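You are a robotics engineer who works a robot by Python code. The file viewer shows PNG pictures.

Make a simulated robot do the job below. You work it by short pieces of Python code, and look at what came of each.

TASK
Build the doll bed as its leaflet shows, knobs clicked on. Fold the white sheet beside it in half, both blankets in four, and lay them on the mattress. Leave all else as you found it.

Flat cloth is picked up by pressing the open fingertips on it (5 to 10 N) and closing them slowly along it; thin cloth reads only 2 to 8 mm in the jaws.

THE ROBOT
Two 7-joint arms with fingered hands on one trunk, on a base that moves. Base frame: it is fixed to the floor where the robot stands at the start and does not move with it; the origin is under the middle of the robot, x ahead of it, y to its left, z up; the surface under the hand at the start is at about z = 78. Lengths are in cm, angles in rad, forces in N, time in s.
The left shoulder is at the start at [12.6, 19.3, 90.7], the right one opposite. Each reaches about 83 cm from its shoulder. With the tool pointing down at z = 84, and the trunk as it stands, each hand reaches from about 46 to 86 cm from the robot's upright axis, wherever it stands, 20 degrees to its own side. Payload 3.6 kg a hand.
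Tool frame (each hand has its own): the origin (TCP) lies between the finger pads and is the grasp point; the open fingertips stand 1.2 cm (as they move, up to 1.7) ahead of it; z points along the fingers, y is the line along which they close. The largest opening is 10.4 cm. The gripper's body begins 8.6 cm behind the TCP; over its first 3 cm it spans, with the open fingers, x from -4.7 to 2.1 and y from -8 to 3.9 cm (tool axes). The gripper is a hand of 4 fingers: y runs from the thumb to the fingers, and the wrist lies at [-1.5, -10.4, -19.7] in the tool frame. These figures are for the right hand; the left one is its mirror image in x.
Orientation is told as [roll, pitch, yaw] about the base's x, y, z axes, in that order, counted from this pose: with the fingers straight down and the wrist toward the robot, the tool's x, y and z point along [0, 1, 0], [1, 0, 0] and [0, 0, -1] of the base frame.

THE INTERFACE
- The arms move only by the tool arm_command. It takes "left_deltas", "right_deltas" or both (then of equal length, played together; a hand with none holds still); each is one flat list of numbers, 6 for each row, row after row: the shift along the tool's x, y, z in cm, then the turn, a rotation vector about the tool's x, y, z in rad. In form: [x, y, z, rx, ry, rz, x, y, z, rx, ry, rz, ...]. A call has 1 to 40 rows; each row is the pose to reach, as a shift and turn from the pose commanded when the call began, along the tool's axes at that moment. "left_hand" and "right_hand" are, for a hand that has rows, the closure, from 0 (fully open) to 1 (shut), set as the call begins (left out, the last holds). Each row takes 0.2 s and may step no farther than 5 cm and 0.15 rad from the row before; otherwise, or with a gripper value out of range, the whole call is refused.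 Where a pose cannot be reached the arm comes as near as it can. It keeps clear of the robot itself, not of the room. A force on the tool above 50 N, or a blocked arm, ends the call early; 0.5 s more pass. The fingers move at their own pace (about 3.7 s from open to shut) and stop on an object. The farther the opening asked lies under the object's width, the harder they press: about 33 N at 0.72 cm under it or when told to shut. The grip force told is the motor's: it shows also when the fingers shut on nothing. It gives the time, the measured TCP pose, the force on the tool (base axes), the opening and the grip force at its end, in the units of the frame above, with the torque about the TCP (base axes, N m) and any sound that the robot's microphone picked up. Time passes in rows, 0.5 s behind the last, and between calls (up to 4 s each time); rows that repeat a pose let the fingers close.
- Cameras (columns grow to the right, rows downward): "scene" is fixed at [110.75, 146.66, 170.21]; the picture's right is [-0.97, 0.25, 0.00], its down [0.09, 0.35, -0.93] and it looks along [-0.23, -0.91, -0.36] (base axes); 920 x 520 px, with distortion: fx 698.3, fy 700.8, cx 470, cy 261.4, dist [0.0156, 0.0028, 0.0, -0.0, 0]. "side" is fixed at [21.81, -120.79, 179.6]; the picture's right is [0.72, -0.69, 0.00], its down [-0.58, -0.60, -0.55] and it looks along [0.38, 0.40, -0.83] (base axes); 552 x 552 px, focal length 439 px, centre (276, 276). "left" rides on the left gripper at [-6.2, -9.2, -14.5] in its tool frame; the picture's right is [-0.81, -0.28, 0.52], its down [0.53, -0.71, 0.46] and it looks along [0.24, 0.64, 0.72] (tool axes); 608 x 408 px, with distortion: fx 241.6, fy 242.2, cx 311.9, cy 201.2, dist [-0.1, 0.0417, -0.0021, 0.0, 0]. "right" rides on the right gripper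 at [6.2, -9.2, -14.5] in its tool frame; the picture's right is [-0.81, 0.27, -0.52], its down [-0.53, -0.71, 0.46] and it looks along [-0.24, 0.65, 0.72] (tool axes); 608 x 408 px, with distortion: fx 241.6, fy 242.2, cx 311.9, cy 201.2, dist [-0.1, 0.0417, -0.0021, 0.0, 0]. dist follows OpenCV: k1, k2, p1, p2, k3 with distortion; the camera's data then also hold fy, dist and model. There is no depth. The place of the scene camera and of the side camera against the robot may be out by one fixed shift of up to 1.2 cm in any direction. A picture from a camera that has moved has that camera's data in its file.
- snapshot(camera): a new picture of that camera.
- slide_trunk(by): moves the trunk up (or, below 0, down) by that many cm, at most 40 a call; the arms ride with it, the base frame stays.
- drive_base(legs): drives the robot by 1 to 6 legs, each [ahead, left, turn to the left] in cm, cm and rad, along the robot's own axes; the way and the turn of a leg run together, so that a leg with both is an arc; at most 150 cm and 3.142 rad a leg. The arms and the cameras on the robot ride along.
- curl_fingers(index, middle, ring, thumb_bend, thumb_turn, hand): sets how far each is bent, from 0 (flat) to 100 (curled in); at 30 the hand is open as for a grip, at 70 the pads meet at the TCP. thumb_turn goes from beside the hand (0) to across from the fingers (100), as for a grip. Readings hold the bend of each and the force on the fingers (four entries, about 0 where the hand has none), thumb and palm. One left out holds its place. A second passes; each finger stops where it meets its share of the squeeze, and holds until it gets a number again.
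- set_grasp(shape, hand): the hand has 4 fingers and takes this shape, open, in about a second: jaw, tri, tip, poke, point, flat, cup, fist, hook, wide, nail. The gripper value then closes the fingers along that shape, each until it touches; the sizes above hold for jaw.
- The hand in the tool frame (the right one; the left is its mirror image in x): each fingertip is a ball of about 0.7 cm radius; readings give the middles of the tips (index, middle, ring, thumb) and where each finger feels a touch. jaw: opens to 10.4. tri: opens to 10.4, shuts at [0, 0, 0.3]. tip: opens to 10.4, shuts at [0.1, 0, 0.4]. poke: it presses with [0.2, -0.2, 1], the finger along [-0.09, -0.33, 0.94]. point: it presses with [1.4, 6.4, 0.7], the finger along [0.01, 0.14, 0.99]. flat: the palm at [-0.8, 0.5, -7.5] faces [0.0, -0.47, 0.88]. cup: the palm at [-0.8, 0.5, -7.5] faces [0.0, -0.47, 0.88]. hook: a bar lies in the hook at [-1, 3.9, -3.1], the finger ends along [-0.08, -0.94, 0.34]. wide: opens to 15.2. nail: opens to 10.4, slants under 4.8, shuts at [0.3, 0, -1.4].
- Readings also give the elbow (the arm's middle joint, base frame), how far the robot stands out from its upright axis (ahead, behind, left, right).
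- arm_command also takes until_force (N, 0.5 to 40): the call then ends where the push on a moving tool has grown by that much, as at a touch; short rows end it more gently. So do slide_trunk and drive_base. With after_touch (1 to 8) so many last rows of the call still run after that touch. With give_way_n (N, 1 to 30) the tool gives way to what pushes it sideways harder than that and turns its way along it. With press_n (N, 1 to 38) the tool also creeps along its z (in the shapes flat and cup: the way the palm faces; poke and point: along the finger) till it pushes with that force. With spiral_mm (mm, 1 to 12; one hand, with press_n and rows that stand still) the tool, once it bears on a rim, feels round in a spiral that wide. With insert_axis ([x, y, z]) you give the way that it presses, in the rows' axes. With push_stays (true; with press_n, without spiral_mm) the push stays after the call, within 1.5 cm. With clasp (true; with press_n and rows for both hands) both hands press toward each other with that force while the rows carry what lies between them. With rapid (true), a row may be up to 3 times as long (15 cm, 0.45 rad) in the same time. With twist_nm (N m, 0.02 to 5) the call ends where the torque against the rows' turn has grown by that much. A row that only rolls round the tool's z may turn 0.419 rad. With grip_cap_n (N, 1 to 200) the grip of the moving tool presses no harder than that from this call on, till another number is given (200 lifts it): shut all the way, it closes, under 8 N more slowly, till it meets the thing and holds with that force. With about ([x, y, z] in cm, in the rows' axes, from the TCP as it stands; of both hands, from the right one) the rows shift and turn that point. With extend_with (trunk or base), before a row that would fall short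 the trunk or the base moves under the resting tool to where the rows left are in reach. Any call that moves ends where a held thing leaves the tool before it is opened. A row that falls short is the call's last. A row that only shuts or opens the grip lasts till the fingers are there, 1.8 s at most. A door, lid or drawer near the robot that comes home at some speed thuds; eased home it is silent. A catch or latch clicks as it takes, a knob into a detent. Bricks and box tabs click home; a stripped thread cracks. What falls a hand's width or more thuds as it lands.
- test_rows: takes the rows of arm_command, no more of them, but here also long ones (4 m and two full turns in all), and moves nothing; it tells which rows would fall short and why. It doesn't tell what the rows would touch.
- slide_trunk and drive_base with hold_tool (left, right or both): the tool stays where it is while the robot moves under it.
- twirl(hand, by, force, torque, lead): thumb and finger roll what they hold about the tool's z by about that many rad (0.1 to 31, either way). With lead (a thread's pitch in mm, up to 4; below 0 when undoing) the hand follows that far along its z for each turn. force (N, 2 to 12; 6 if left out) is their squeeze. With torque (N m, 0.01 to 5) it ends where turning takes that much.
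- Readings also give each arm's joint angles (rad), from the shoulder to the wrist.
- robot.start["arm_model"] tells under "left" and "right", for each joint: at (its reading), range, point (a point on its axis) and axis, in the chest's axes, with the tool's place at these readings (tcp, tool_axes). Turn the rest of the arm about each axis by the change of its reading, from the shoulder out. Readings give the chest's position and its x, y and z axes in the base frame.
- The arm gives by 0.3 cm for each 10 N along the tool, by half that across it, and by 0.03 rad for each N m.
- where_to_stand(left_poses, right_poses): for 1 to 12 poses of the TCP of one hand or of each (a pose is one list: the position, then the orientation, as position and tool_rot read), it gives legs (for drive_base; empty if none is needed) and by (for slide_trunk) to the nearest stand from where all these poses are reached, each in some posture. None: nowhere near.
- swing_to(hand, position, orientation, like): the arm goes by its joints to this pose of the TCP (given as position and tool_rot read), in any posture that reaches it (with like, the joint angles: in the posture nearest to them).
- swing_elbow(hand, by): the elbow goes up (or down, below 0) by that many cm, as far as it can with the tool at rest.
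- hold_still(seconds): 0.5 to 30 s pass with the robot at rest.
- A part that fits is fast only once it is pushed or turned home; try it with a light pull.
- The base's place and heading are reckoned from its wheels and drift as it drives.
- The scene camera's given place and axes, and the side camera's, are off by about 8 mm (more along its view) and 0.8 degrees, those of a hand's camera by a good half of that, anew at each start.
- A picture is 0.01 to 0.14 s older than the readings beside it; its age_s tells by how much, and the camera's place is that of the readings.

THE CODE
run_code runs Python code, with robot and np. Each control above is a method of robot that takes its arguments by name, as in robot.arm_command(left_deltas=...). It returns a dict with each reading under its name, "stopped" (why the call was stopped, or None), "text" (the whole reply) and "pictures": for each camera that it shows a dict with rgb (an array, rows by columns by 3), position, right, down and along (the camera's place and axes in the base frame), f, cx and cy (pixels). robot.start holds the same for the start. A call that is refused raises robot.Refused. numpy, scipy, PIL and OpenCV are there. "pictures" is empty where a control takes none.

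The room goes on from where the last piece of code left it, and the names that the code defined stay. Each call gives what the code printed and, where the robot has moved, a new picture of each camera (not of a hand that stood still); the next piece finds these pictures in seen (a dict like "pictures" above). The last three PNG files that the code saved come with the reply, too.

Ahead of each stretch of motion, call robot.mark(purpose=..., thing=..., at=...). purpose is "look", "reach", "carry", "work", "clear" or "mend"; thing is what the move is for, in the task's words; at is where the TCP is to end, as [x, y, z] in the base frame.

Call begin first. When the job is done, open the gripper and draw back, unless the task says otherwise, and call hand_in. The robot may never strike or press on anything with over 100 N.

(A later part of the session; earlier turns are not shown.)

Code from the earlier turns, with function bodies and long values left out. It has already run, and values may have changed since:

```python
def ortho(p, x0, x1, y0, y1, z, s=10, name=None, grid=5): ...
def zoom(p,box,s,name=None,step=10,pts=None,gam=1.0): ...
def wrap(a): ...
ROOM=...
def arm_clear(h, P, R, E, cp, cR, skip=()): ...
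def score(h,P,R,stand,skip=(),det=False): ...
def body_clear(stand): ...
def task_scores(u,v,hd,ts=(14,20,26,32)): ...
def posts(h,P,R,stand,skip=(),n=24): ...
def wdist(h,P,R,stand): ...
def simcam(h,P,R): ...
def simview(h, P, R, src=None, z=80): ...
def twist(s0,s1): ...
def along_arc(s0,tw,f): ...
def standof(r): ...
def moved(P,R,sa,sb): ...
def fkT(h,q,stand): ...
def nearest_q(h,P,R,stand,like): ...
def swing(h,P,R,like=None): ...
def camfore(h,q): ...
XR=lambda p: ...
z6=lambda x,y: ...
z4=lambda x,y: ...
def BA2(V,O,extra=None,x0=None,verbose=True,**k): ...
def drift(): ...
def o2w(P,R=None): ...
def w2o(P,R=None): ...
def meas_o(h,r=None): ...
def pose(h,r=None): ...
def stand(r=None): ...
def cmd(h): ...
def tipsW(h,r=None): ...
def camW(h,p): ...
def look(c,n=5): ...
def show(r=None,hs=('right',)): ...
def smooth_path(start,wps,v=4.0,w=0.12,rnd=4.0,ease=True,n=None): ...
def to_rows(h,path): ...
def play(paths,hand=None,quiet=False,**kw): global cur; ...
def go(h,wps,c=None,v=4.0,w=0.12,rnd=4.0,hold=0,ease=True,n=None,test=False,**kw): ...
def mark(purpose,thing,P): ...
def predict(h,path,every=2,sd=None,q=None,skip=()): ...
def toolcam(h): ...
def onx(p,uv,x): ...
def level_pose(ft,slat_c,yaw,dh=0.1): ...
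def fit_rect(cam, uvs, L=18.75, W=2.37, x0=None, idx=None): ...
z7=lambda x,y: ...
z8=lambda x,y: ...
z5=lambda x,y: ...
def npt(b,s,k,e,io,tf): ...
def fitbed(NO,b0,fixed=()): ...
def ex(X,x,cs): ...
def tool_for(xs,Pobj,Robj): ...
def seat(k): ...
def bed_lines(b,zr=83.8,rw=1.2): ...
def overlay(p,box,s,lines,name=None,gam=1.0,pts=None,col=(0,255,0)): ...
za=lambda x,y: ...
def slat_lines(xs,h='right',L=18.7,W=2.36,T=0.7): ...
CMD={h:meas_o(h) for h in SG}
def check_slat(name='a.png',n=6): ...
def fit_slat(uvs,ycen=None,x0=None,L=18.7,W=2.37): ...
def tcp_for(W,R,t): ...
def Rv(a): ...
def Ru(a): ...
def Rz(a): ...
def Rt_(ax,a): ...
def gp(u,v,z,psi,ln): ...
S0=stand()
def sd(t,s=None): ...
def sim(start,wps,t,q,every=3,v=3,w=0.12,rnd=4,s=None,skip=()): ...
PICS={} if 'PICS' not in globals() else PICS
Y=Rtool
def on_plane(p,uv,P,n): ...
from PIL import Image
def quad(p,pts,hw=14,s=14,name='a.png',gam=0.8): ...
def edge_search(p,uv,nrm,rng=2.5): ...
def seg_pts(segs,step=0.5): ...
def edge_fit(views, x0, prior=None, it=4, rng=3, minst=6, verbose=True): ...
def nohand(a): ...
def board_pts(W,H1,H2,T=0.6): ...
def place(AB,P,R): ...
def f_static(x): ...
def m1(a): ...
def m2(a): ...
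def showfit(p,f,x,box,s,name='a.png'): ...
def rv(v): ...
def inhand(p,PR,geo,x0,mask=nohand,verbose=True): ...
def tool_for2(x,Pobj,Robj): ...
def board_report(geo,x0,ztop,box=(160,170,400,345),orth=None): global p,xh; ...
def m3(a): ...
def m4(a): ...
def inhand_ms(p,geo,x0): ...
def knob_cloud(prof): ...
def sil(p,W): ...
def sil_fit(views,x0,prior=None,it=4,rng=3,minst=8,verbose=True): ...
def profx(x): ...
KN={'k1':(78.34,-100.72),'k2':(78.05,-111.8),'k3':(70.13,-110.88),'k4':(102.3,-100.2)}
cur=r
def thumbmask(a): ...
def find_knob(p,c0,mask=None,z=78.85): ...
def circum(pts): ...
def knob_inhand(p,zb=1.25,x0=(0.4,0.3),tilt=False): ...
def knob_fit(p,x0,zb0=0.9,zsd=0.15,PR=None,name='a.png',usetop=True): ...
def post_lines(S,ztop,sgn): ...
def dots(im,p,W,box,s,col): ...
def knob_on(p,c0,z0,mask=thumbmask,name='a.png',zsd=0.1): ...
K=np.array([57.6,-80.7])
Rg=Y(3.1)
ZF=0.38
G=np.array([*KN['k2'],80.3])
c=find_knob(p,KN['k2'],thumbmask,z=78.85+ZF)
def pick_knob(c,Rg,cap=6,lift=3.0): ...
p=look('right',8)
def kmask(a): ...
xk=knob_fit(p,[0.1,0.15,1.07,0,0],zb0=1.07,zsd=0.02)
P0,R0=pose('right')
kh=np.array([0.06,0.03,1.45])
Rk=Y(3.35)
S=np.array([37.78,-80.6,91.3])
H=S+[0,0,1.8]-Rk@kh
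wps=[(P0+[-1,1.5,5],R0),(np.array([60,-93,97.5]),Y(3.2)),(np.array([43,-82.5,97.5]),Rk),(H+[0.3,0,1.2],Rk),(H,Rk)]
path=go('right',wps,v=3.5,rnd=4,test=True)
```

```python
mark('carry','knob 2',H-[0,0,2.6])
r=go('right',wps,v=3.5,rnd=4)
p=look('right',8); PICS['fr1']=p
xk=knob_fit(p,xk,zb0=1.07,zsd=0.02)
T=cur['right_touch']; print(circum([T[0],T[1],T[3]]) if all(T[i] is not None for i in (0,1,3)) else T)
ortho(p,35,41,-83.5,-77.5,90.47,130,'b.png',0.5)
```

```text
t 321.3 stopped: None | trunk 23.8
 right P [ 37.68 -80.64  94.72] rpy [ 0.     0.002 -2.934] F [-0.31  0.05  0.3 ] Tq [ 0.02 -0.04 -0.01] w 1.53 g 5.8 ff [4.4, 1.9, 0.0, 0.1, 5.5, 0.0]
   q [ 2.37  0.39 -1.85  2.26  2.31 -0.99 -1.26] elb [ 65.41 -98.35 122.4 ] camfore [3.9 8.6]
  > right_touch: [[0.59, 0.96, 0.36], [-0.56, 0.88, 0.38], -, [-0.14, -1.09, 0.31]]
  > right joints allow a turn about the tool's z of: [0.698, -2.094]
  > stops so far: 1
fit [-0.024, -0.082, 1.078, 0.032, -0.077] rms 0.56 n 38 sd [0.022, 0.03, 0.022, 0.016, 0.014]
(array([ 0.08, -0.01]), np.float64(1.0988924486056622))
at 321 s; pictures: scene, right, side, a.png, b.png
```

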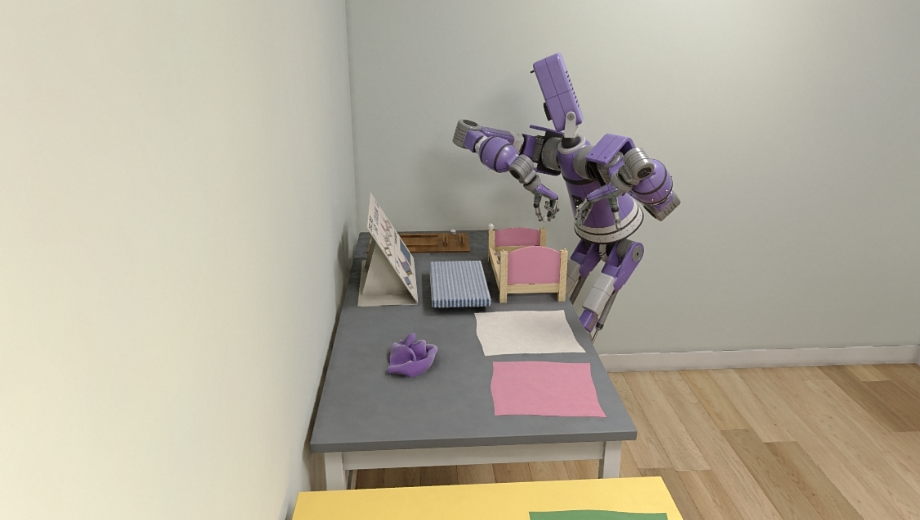

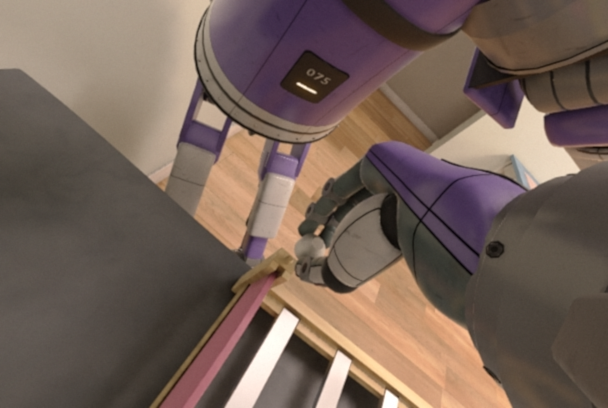

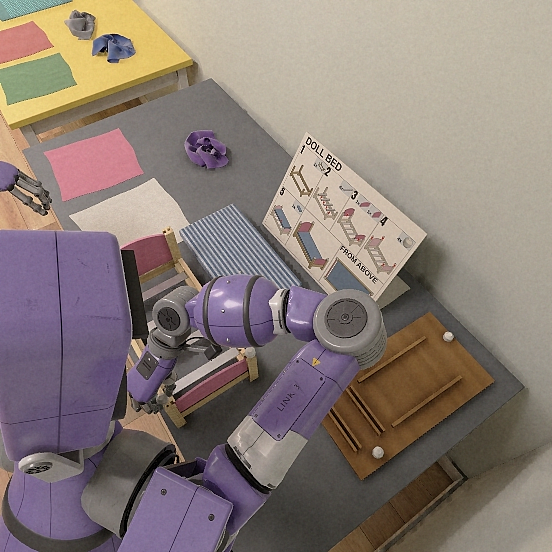

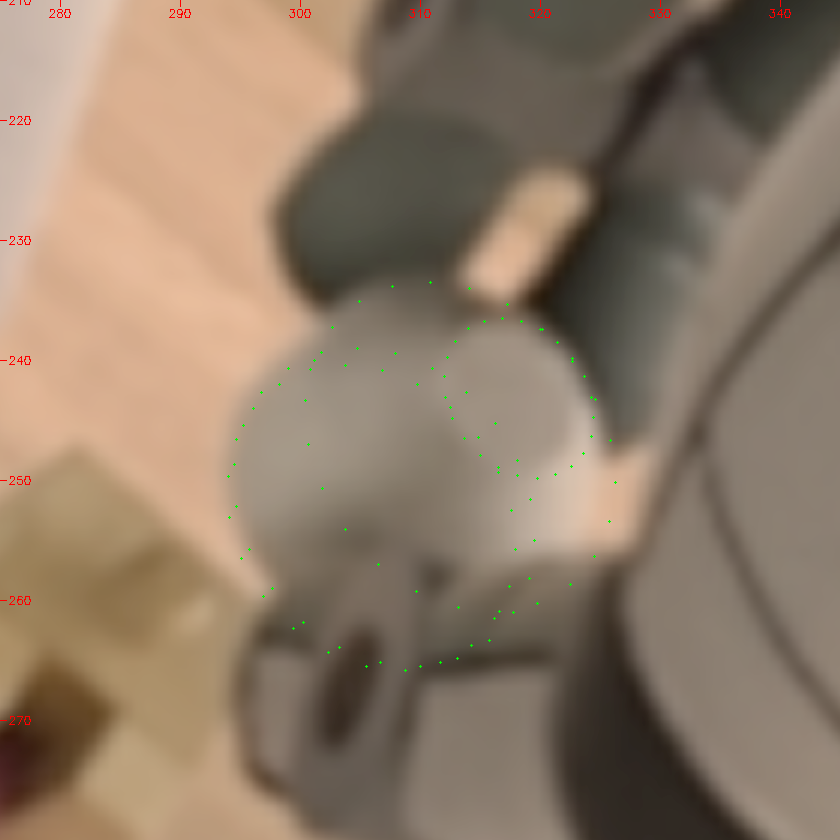

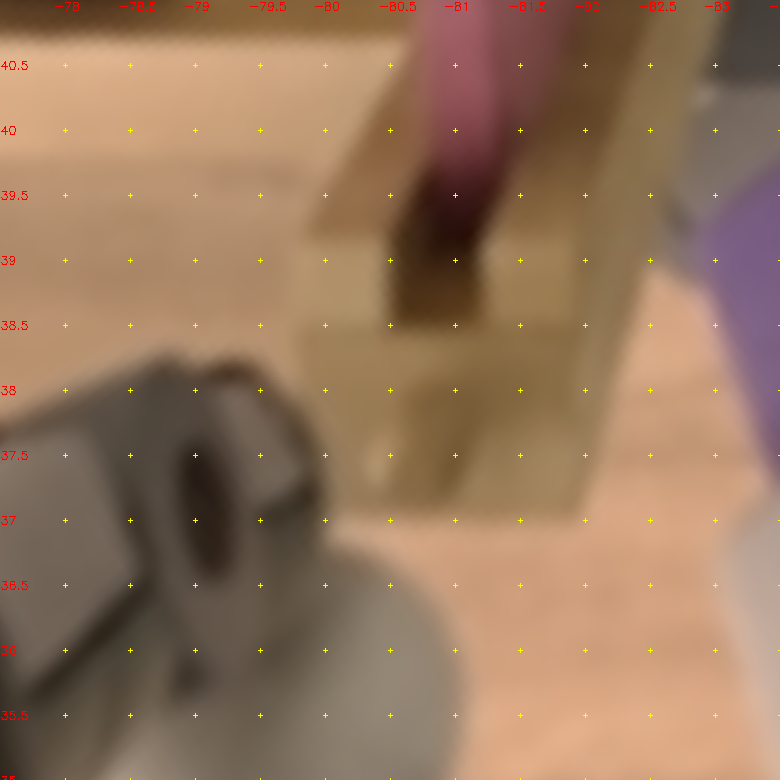

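```python
def set_knob(S,kh,Rk,ztop):
    CMD['right']=meas_o('right')
    H=np.array([S[0],S[1],ztop+0.83])-Rk@kh
    r=go('right',[(H+[0,0,0.9],Rk),(H+[0,0,0.35],Rk)],v=0.5,rnd=0.2,quiet=True)
    P,R=pose('right'); e=(H-P)*[1,1,0]; print('err',e)
    Pc,Rc=cmd('right'); e=np.clip(e,-0.12,0.12)*0.7
    r=go('right',[(Pc+e+[0,0,-0.15],Rc),(Pc+e+[0,0,-1.45],Rc)],v=0.15,rnd=0.02,ease=False,until_force=3.5)
    P,R=pose('right'); print('bottom',P+R@kh, 'gap',(P+R@kh)[2]-ztop)
    return H
mark('work','knob 2',(37.75,-80.85,92))
kh=np.array([-0.04,-0.08,1.45])
H=set_knob((37.745,-80.845),kh,Rk,90.47)
p=look('right',6)
xk=knob_fit(p,xk,zb0=1.07,zsd=0.02)
```

```text
err [-0.01  0.01 -0.  ]
t 325.1 stopped: None | trunk 23.7
 right P [ 37.74 -80.95  91.65] rpy [-0.002  0.002 -2.934] F [ 0.06 -0.9   1.3 ] Tq [-0.03 -0.04  0.02] w 1.29 g 4.6 ff [2.5, 2.5, 0.0, 0.0, 4.2, 0.0]
   q [ 2.33  0.38 -1.92  2.26  2.24 -0.93 -1.27] elb [ 65.64 -97.9  121.  ] camfore [3.5 8.8]
  > right_touch: [[0.53, 0.7, 0.29], [-0.82, 0.99, 0.3], -, [0.03, -0.96, 0.15]]
  > right joints allow a turn about the tool's z of: [0.698, -2.269]
  > stops so far: 1
bottom [ 37.81 -80.89  90.2 ] gap -0.2697542003277249
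fit [-0.896, 0.451, 1.057, -0.129, -0.696] rms 0.89 n 33 sd [0.039, 0.041, 0.026, 0.023, 0.02]
at 325 s; pictures: scene, right, side, a.png
```

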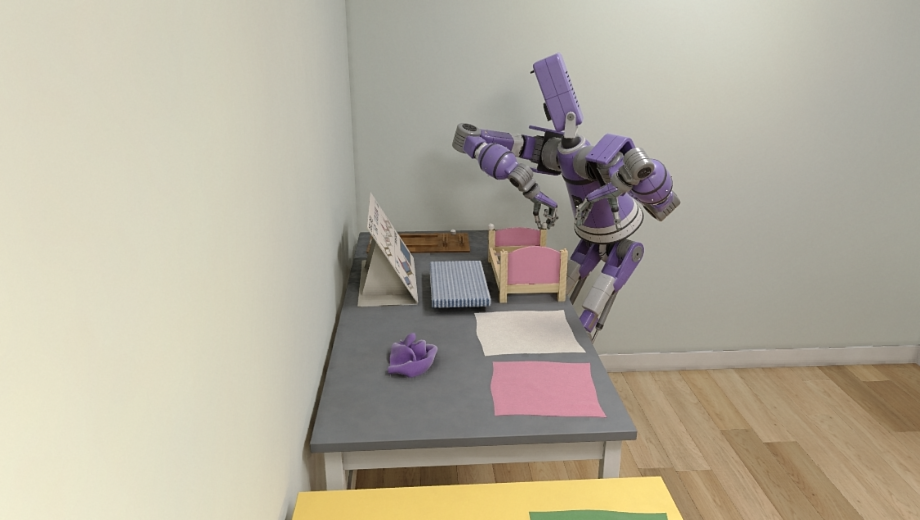

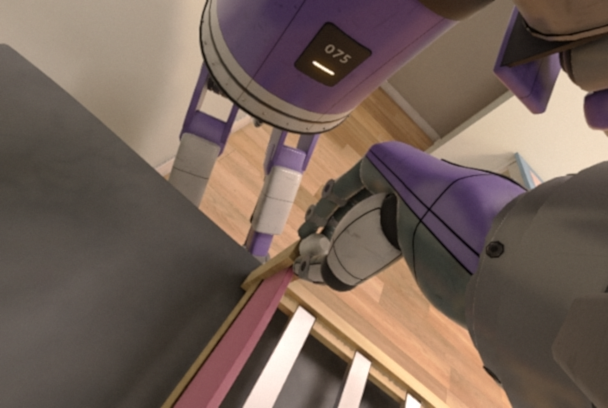

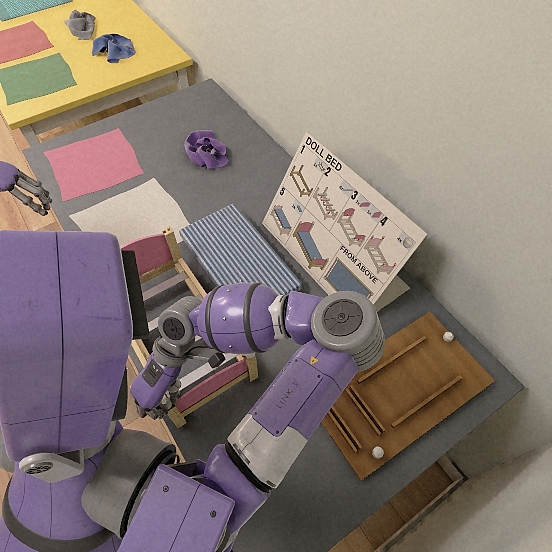

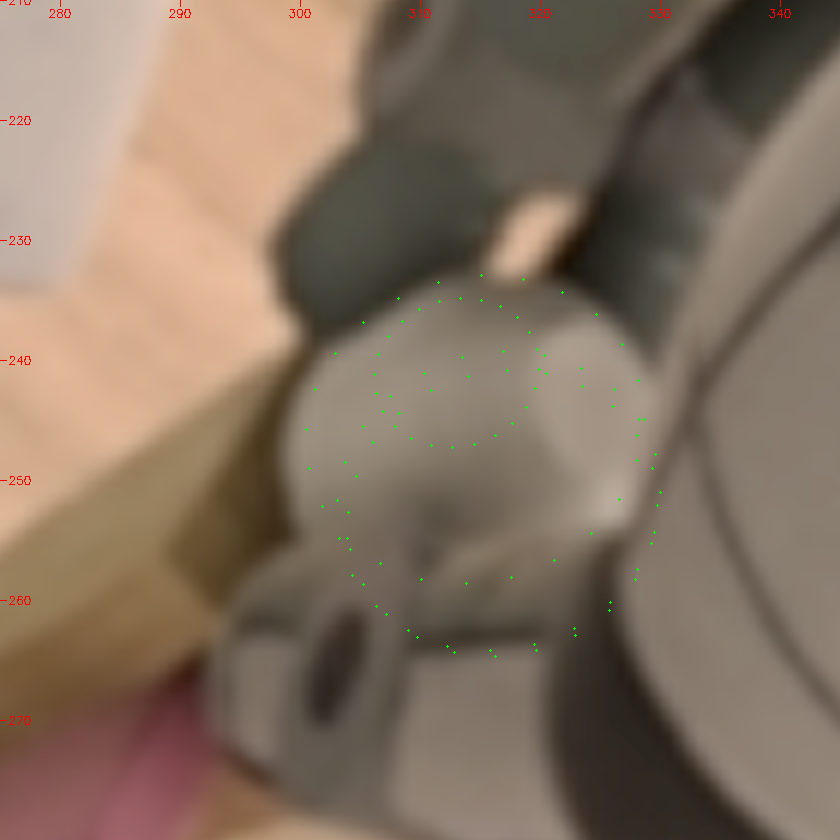

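```python
def kmask(a): return ~((a[:,1]>251)&(a[:,0]>297))&(a[:,0]<328)
P,R=pose('right')
for zb in (0.0,0.3,0.6):
    x0=[0.0-0.39*(zb-0.3)-0.1,-0.3+0.63*(zb-0.3),zb,0,0.05]
    xk=knob_fit(p,x0,zb0=zb,zsd=0.02); Rq=R@rv([xk[3],xk[4],0])
    print('  bottom',P+R@xk[:3]+Rq@[0,0,ZF],'axis',Rq@[0,0,-1])
T=cur['right_touch']; print(circum([T[0],T[1],T[3]]),circum([cur['right_fingertips'][i] for i in (0,1,3)]))
ps=look('scene',10); zoom(ps,(528,205,563,240),22,'c.png',step=5)
pd=look('side',12); zoom(pd,(145,385,195,435),14,'b.png',step=5)
```

```text
fit [0.063, -0.49, 0.01, 0.006, 0.014] rms 0.77 n 34 sd [0.027, 0.031, 0.024, 0.014, 0.013]
  bottom [ 38.23 -80.92  91.26] axis [-0.01  0.01  1.  ]
fit [-0.041, -0.267, 0.307, -0.006, 0.03] rms 0.7 n 34 sd [0.025, 0.031, 0.022, 0.014, 0.012]
  bottom [ 37.99 -80.87  90.96] axis [-0.    0.03  1.  ]
fit [-0.149, -0.054, 0.604, -0.006, 0.042] rms 0.61 n 34 sd [0.022, 0.03, 0.021, 0.014, 0.011]
  bottom [ 37.76 -80.81  90.67] axis [-0.    0.04  1.  ]
(array([-0.32,  0.05]), np.float64(1.0670978432622256)) (array([-0.25, -0.05]), np.float64(1.5414762034006322))
at 325 s; pictures: a.png, c.png, b.png
```

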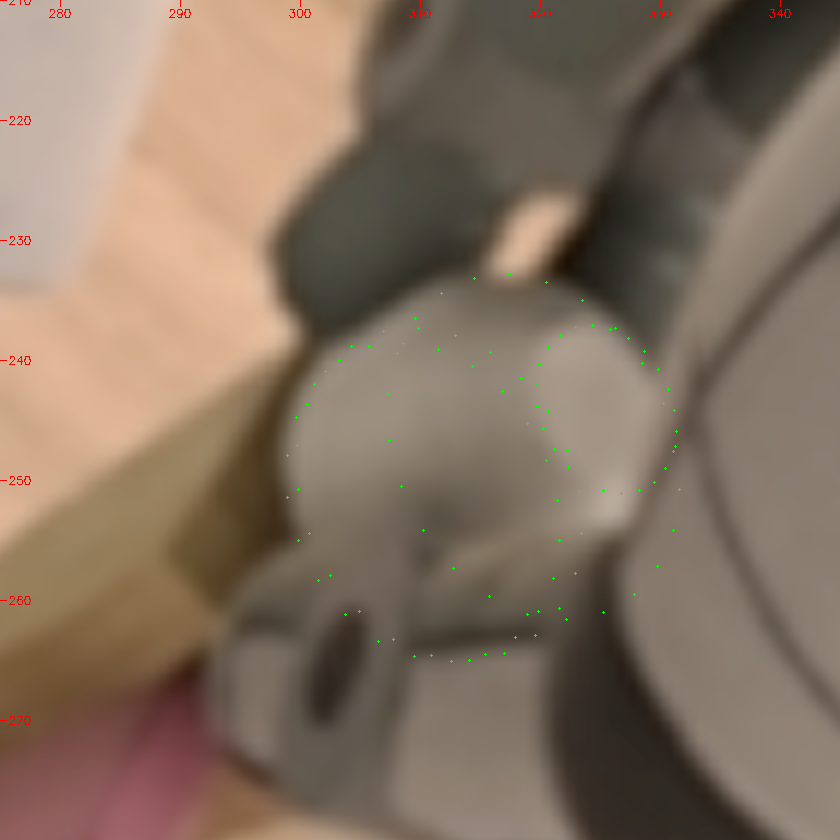

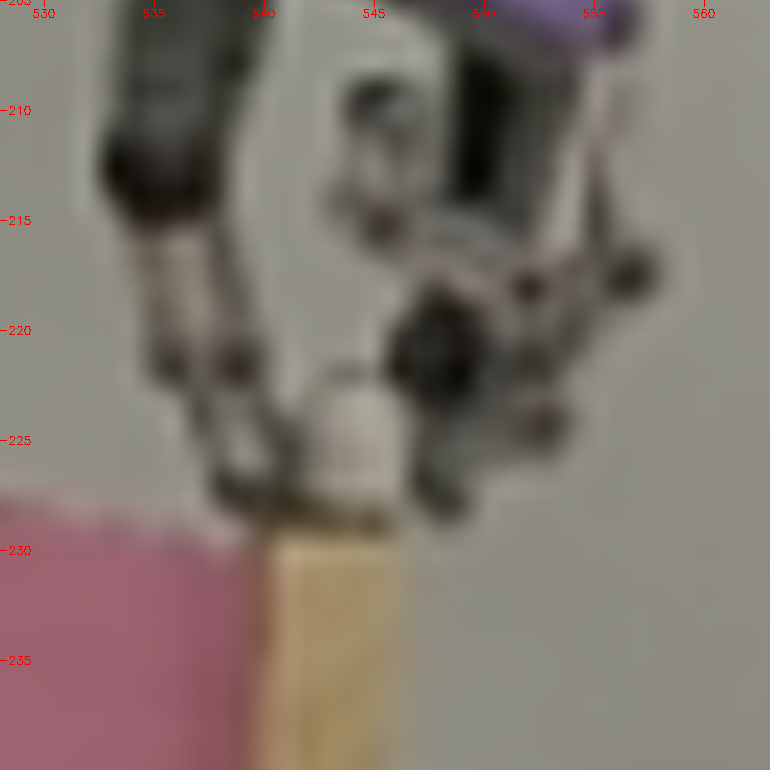

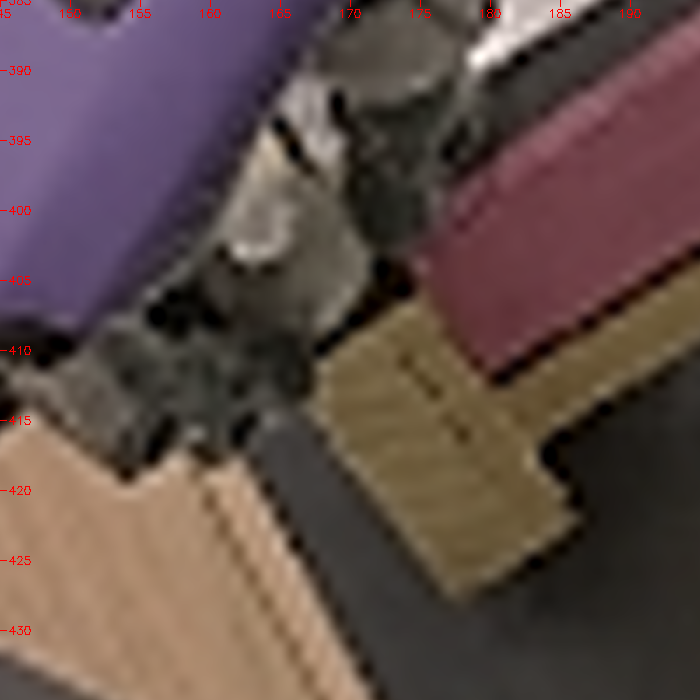

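```python
def press_knob(K,ztop,Rk,F=20):
    CMD['right']=meas_o('right'); Pc,Rc=pose('right')
    T0=np.array([K[0],K[1],ztop+3.85])-Rk@np.array([0.0,0.0,0])
    play({'right':[(Pc+[0,0,0.03],Rc)]*2+[(Pc+[0,0,0.1],Rc),(Pc+[0,0,0.7],Rc),(Pc+[0,0,1.6],Rc),(T0,Rk)]},{'right':0.68},quiet=True)
    play({'right':[(T0,Rk)]*6},{'right':1.0},quiet=True,grip_cap_n=30)
    print(cur['right_fingertips'])
    r=go('right',[(T0+[0,0,-2.2],Rk)],v=0.15,ease=False,until_force=F)
    return r
r=press_knob((37.75,-80.85),90.47,Rk)
ps=look('scene',10); zoom(ps,(528,205,563,240),22,'c.png',step=5)
```

```text
[[0.88, 0.62, 0.38], [-1.03, 0.4, 0.35], [-2.5, -0.63, -6.23], [0.09, -0.36, 0.12]]
t 333.2 stopped: stopped in row 11 (right hand): the force on the tool changed by as much as was asked; the commanded pose now lies on the row's line, as far along as the tool got | trunk 23.8
 right P [ 37.71 -80.66  93.7 ] rpy [-0.009 -0.004 -2.936] F [0.59 0.71 2.5 ] Tq [ 0.   -0.08  0.  ] w 0.00 g 5.1 ff [0.0, 0.0, 0.0, 0.0, 0.0, 0.1]
   q [ 2.35  0.39 -1.87  2.26  2.28 -0.97 -1.27] elb [ 65.62 -98.41 121.8 ] camfore [3.8 8.7]
  > right joints allow a turn about the tool's z of: [0.698, -2.269]
  > heard: snap
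  > stops so far: 1
  > stopped in row 11 (right hand): the force on the tool changed by as much as was asked; the commanded pose now lies on the row's line, as far along as the tool got
at 333 s; pictures: scene, right, side, c.png
```

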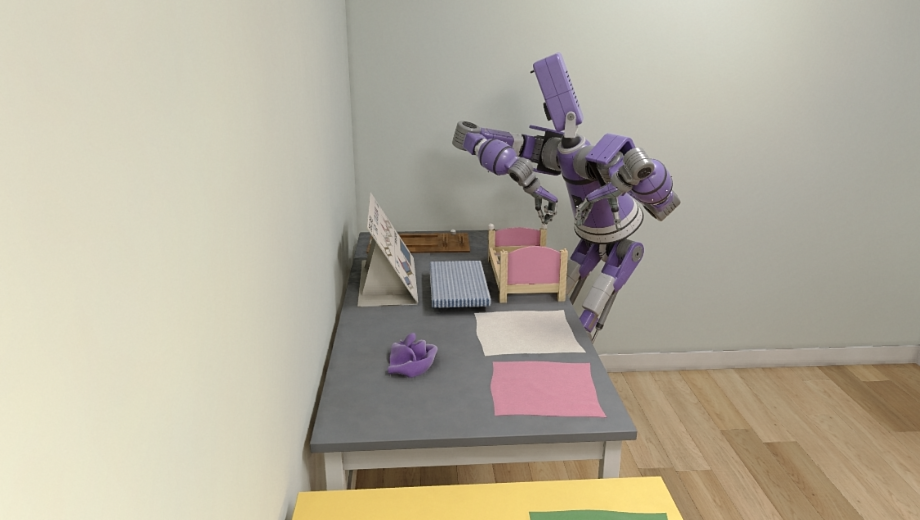

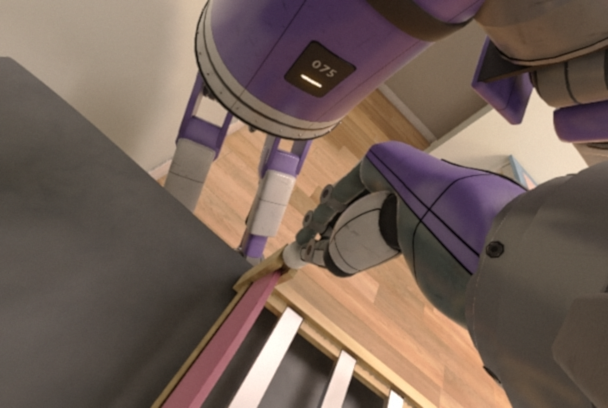

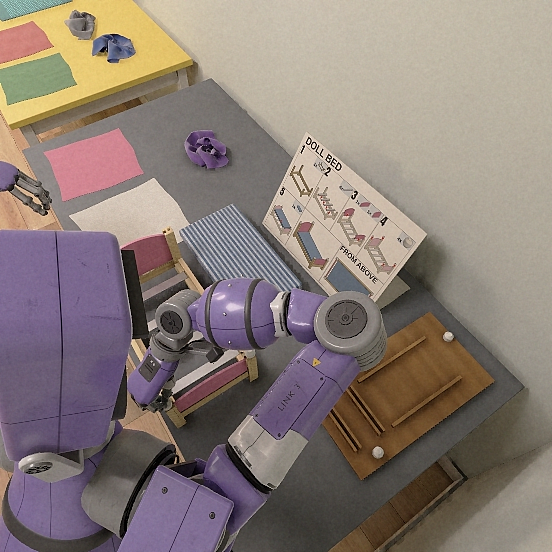

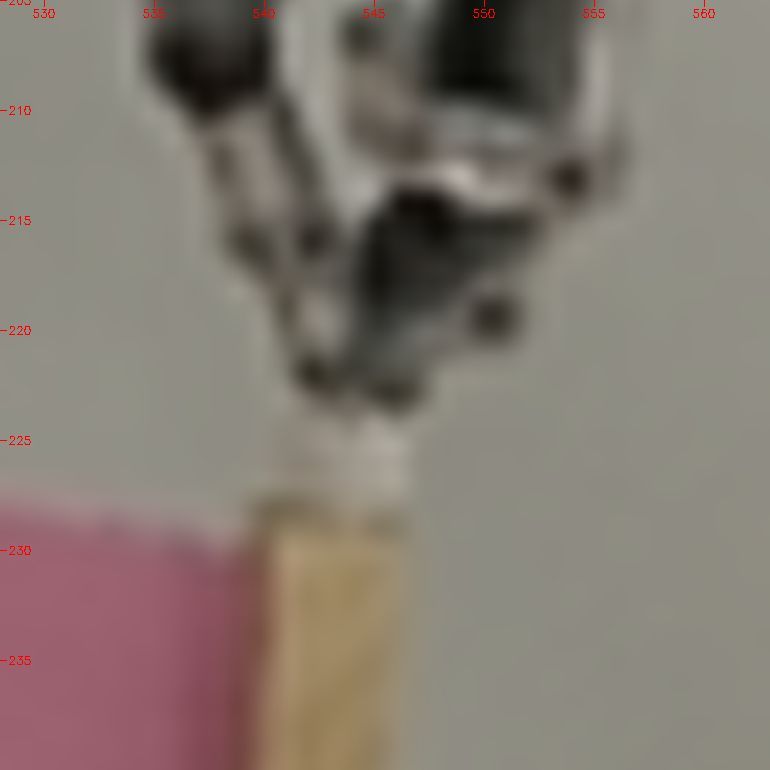

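```python
print(KN, ZF)
show()
```

```text
{'k1': (78.34, -100.72), 'k2': (np.float64(78.10773246818152), np.float64(-111.74289763380807)), 'k3': (np.float64(70.22823547514572), np.float64(-110.8513562038599)), 'k4': (102.3, -100.2)} 0.38
t 333.2 stopped: stopped in row 11 (right hand): the force on the tool changed by as much as was asked; the commanded pose now lies on the row's line, as far along as the tool got | trunk 23.8
 right P [ 37.71 -80.66  93.7 ] rpy [-0.009 -0.004 -2.936] F [0.59 0.71 2.5 ] Tq [ 0.   -0.08  0.  ] w 0.00 g 5.1 ff [0.0, 0.0, 0.0, 0.0, 0.0, 0.1]
   q [ 2.35  0.39 -1.87  2.26  2.28 -0.97 -1.27] elb [ 65.62 -98.41 121.8 ] camfore [3.8 8.7]
  > right joints allow a turn about the tool's z of: [0.698, -2.269]
  > heard: snap
  > stops so far: 1
  > stopped in row 11 (right hand): the force on the tool changed by as much as was asked; the commanded pose now lies on the row's line, as far along as the tool got
at 333 s; pictures: none, as the robot has not moved
```

```python
print(ROOM)
print(Rk, kh)
ps=look('side',3); pc=look('scene',3)
Image.fromarray(ps['rgb'].astype(np.uint8)).resize((1104,1104),Image.BICUBIC).save('a.png')
Image.fromarray(pc['rgb'].astype(np.uint8)).resize((1380,780),Image.BICUBIC).save('b.png')
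pr=look('right',1); Image.fromarray(pr['rgb'].astype(np.uint8)).resize((1216,816),Image.BICUBIC).save('c.png')
```

```text
{'table': ([35.4, -119.6, 65], [109.3, 31, 77.4]), 'wall': ([-200, -200, 0], [200, -132.5, 300]), 'back': ([111.3, -200, 0], [200, 200, 300]), 'hb': ([66.8, -111.4, 77], [68.2, -93, 92]), 'fb': ([73.3, -111.4, 77], [74.7, -93, 87]), 'pFL': ([37, -44.7, 77], [39.7, -42.1, 95.3]), 'pBL': ([56, -44.7, 77], [58.8, -42.1, 95.3]), 'pFR': ([37, -82, 77], [39.7, -79.5, 90.8]), 'pBR': ([56, -82, 77], [58.8, -79.5, 90.8]), 'bed': ([37, -82, 77], [58.8, -42, 85]), 'mat': ([62.5, -69, 77], [80.6, -34.4, 82.5]), 'l1': ([85, -85, 77], [103, -42, 84]), 'l2': ([89, -85, 77], [103, -42, 91]), 'l3': ([93, -85, 77], [103, -42, 98]), 'l4': ([97, -85, 77], [103, -42, 104.3])}
[[ 0.21 -0.98  0.  ]
 [-0.98 -0.21  0.  ]
 [ 0.    0.   -1.  ]] [-0.04 -0.08  1.45]
at 333 s; pictures: a.png, b.png, c.png
```

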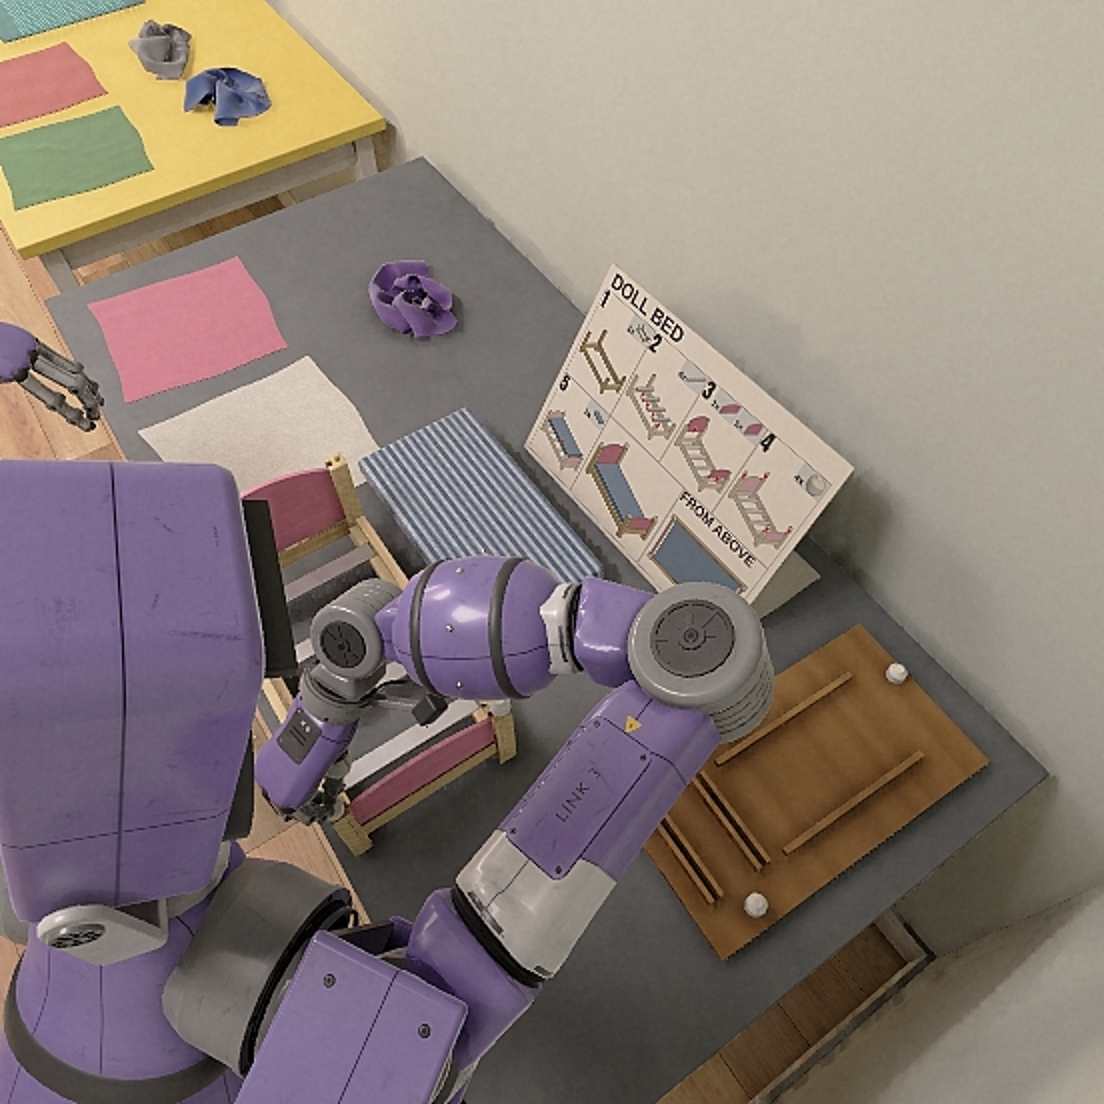

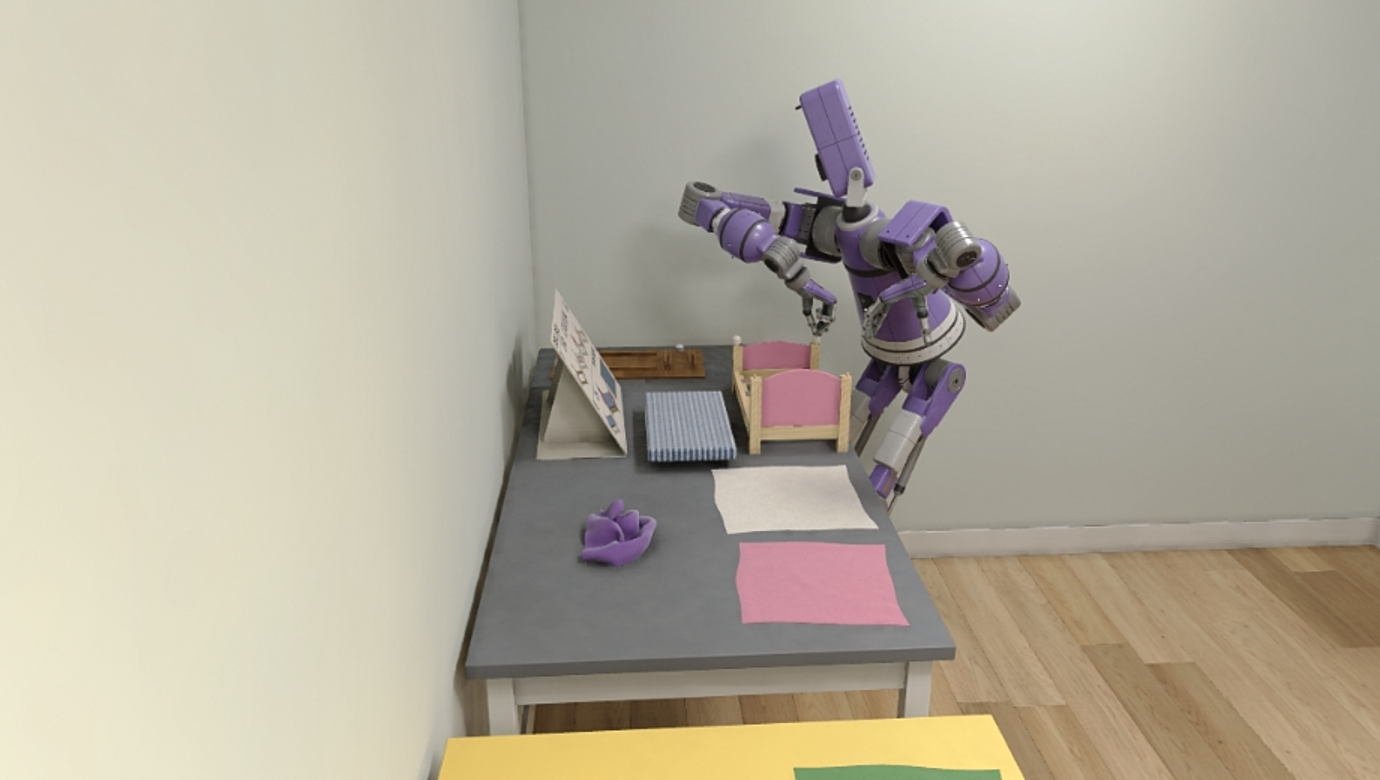

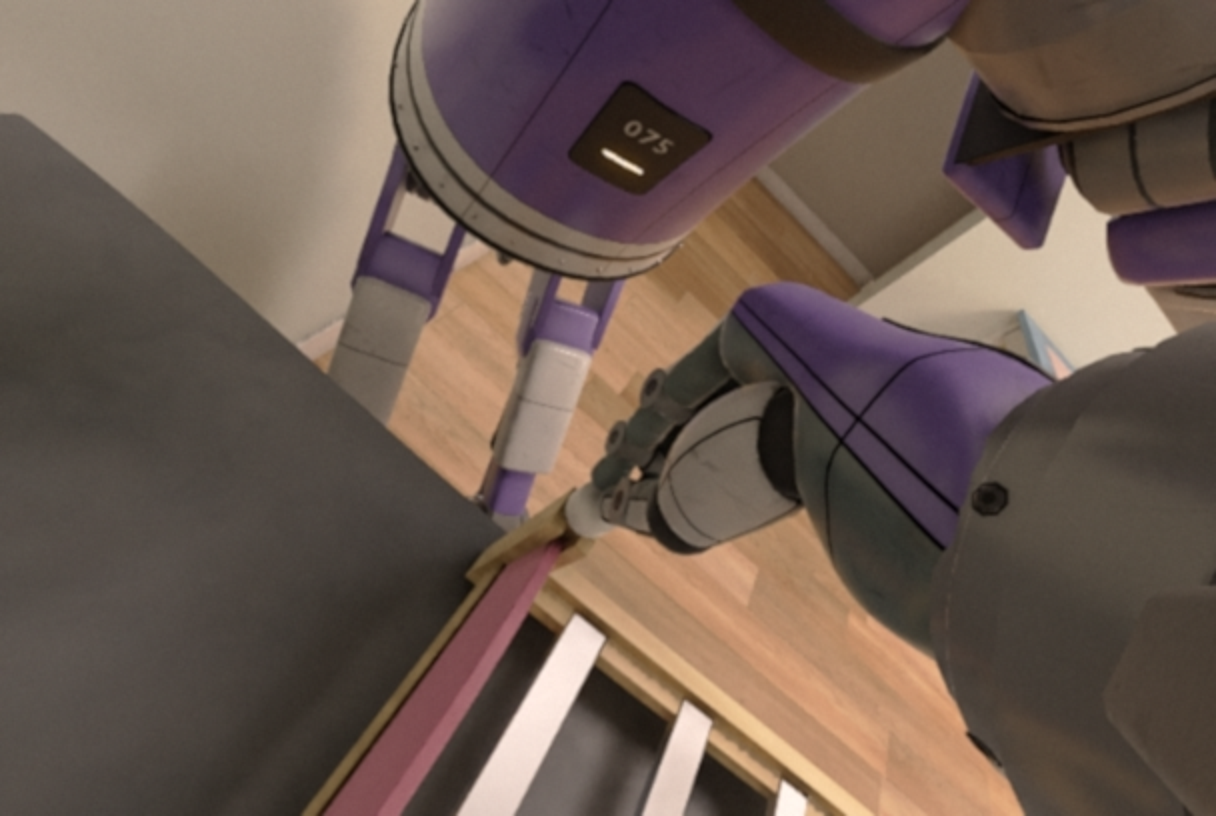

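```python
ROOM.pop('hb'); ROOM.pop('fb')
ROOM['hbd']=([38,-43.9,77],[57.5,-42.9,96.8]); ROOM['fbd']=([38,-81.2,77],[57.5,-80.2,91.2])
ROOM['pFR']=([37,-82,77],[39.7,-79.5,93]); ROOM['pBR']=([56,-82,77],[58.8,-79.5,93])
print(stand(),S0)
q0=np.array(cur['right_joint angles'])
k3=np.array(KN['k3'])
for yaw in (3.1,2.7,2.4,2.1):
    print('yaw',yaw)
    Rg=Y(yaw)
    q=sim(pose('right'),[((37.9,-80.9,98.5),Rk),((52,-97,98),Y((3.35+yaw)/2)),((k3[0]-2,k3[1]+1,89),Rg),((k3[0],k3[1],83.8),Rg),((k3[0],k3[1],80.3),Rg)],23.8,q0,every=4,s=stand()[:3])
```

```text
(np.float64(19.419207712327328), np.float64(-93.85595665580185), np.float64(0.5593467757209997), 23.789999999999992) (np.float64(19.419207712327328), np.float64(-93.85595665580185), np.float64(0.5593467757209997), 14.36)
yaw 3.1
0 [ 37.72 -80.68  94.01] [ 2.32  0.39 -1.87  2.23  2.31 -0.98 -1.29] elb [ 65.02 -98.92 122.  ] room 9.3 self 7.6 dq 0.04 cam [3.9 8.6]
4 [ 39.85 -83.13  98.43] [ 2.41  0.52 -1.81  2.27  2.42 -1.09 -1.32] elb [  65.21 -103.42  124.26] room 14.0 self 6.9 dq 0.09 cam [4.9 8.1]
8 [ 47.3  -91.63  98.17] [ 2.48  0.95 -1.94  2.36  2.4  -1.3  -1.51] elb [  64.14 -116.63  122.51] room 9.9 self 8.6 dq 0.10 cam [6.3 7.1]
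12 [ 55.   -99.37  96.34] [ 2.55  1.28 -2.08  2.25  2.29 -1.57 -1.76] elb [  60.03 -125.54  119.09] room 1.0 self 14.6 dq 0.06 cam [7.2 6.1]
16 [  63.13 -105.81   91.83] [ 2.49  1.4  -2.17  1.96  2.15 -1.7  -2.06] elb [  58.03 -128.2   116.71] room -1.7 self 18.0 dq 0.08 cam [6.4 6.9]
20 [  69.68 -110.58   85.2 ] [ 2.22  1.35 -2.1   1.6   2.07 -1.66 -2.37] elb [  59.34 -126.83  115.08] room -0.3 self 17.7 dq 0.07 cam [4.4 8.4]
24 [  70.23 -110.85   80.3 ] [ 2.14  1.27 -2.18  1.51  2.09 -1.53 -2.46] elb [  60.71 -125.08  114.28] room 1.4 self 17.2 dq 0.02 cam [3. 9.]
yaw 2.7
0 [ 37.72 -80.68  94.01] [ 2.32  0.39 -1.87  2.23  2.31 -0.98 -1.29] elb [ 65.02 -98.92 122.  ] room 9.3 self 7.6 dq 0.04 cam [3.9 8.6]
4 [ 39.85 -83.13  98.43] [ 2.42  0.53 -1.81  2.28  2.42 -1.08 -1.3 ] elb [  65.19 -103.73  124.4 ] room 14.0 self 6.9 dq 0.10 cam [4.7 8.2]
8 [ 47.3  -91.63  98.17] [ 2.44  1.01 -1.89  2.38  2.37 -1.27 -1.39] elb [  63.78 -118.32  121.31] room 8.2 self 8.5 dq 0.12 cam [6.2 7.2]
12 [ 55.   -99.37  96.34] [ 2.35  1.39 -1.85  2.26  2.27 -1.54 -1.56] elb [  58.43 -127.78  116.58] room -1.3 self 14.9 dq 0.07 cam [7.6 5.6]
16 [  63.13 -105.81   91.83] [ 2.68  1.5  -2.34  1.96  2.18 -1.59 -1.84] elb [  55.77 -130.38  115.75] room -3.9 self 18.4 dq 0.09 cam [7.  6.3]
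20 [  69.68 -110.58   85.2 ] [ 2.49  1.42 -2.4   1.6   2.21 -1.49 -2.14] elb [  57.58 -128.71  115.85] room -2.2 self 18.1 dq 0.09 cam [5. 8.]
24 [  70.23 -110.85   80.3 ] [ 2.35  1.33 -2.45  1.5   2.28 -1.36 -2.27] elb [  59.45 -126.69  115.52] room -0.2 self 17.6 dq 0.03 cam [3.4 8.8]
yaw 2.4
0 [ 37.72 -80.68  94.01] [ 2.32  0.39 -1.87  2.23  2.31 -0.98 -1.29] elb [ 65.02 -98.92 122.  ] room 9.3 self 7.6 dq 0.04 cam [3.9 8.6]
4 [ 39.85 -83.13  98.43] [ 2.42  0.54 -1.82  2.29  2.42 -1.06 -1.29] elb [  65.18 -103.96  124.51] room 14.0 self 6.9 dq 0.11 cam [4.6 8.3]
8 [ 47.3  -91.63  98.17] [ 2.5   1.05 -1.95  2.4   2.37 -1.21 -1.34] elb [  63.18 -119.46  121.76] room 7.0 self 8.4 dq 0.13 cam [5.8 7.5]
12 [ 55.   -99.37  96.34] [ 2.48  1.46 -1.98  2.28  2.26 -1.46 -1.45] elb [  56.94 -129.3   116.43] room -2.8 self 15.1 dq 0.07 cam [7.3 6. ]
16 [  63.13 -105.81   91.83] [ 0.99  1.62 -0.66  1.99  2.2  -1.46 -1.68] elb [  53.79 -131.93  115.94] room -5.4 self 18.5 dq 0.11 cam [6.9 6.5]
20 [  69.68 -110.58   85.2 ] [ 0.89  1.53 -0.69  1.64  2.15 -1.45 -1.87] elb [  54.75 -131.15  112.97] room -4.7 self 18.4 dq 0.32 cam [6.1 7.2]
24 [  70.23 -110.85   80.3 ] [ 0.88  1.44 -0.75  1.54  2.09 -1.41 -1.94] elb [  55.4  -130.24  110.15] room -3.7 self 18.2 dq 0.01 cam [5.6 7.6]
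yaw 2.1
0 [ 37.72 -80.68  94.01] [ 2.32  0.39 -1.87  2.23  2.31 -0.98 -1.29] elb [ 65.02 -98.92 122.  ] room 9.3 self 7.6 dq 0.04 cam [3.9 8.6]
4 [ 39.85 -83.13  98.43] [ 2.43  0.55 -1.83  2.29  2.42 -1.05 -1.27] elb [  65.17 -104.19  124.61] room 14.1 self 6.9 dq 0.11 cam [4.5 8.3]
8 [ 47.3  -91.63  98.17] [ 2.5   1.09 -1.95  2.42  2.34 -1.18 -1.26] elb [  62.7  -120.66  121.27] room 5.8 self 8.3 dq 0.14 cam [5.5 7.7]
12 [ 55.   -99.37  96.34] [ 2.91  1.52 -2.4   2.32  2.24 -1.38 -1.33] elb [  55.32 -130.74  116.23] room -4.2 self 15.1 dq 0.31 cam [7.  6.4]
16 [  63.13 -105.81   91.83] [ 2.69  1.73 -2.26  2.04  2.1  -1.46 -1.43] elb [  51.13 -133.5   111.85] room -6.0 self 18.5 dq 0.08 cam [7.4 5.9]
20 [  69.68 -110.58   85.2 ] [ 2.62  1.67 -2.4   1.71  2.15 -1.31 -1.64] elb [  52.13 -132.96  112.43] room -6.0 self 18.5 dq 0.09 cam [6.  7.3]
24 [  70.23 -110.85   80.3 ] [ 1.63  1.56 -1.63  1.62  2.26 -1.14 -1.81] elb [  54.36 -131.49  113.47] room -5.0 self 18.5 dq 0.88 cam [4.3 8.4]
at 333 s; pictures: none, as the robot has not moved
```

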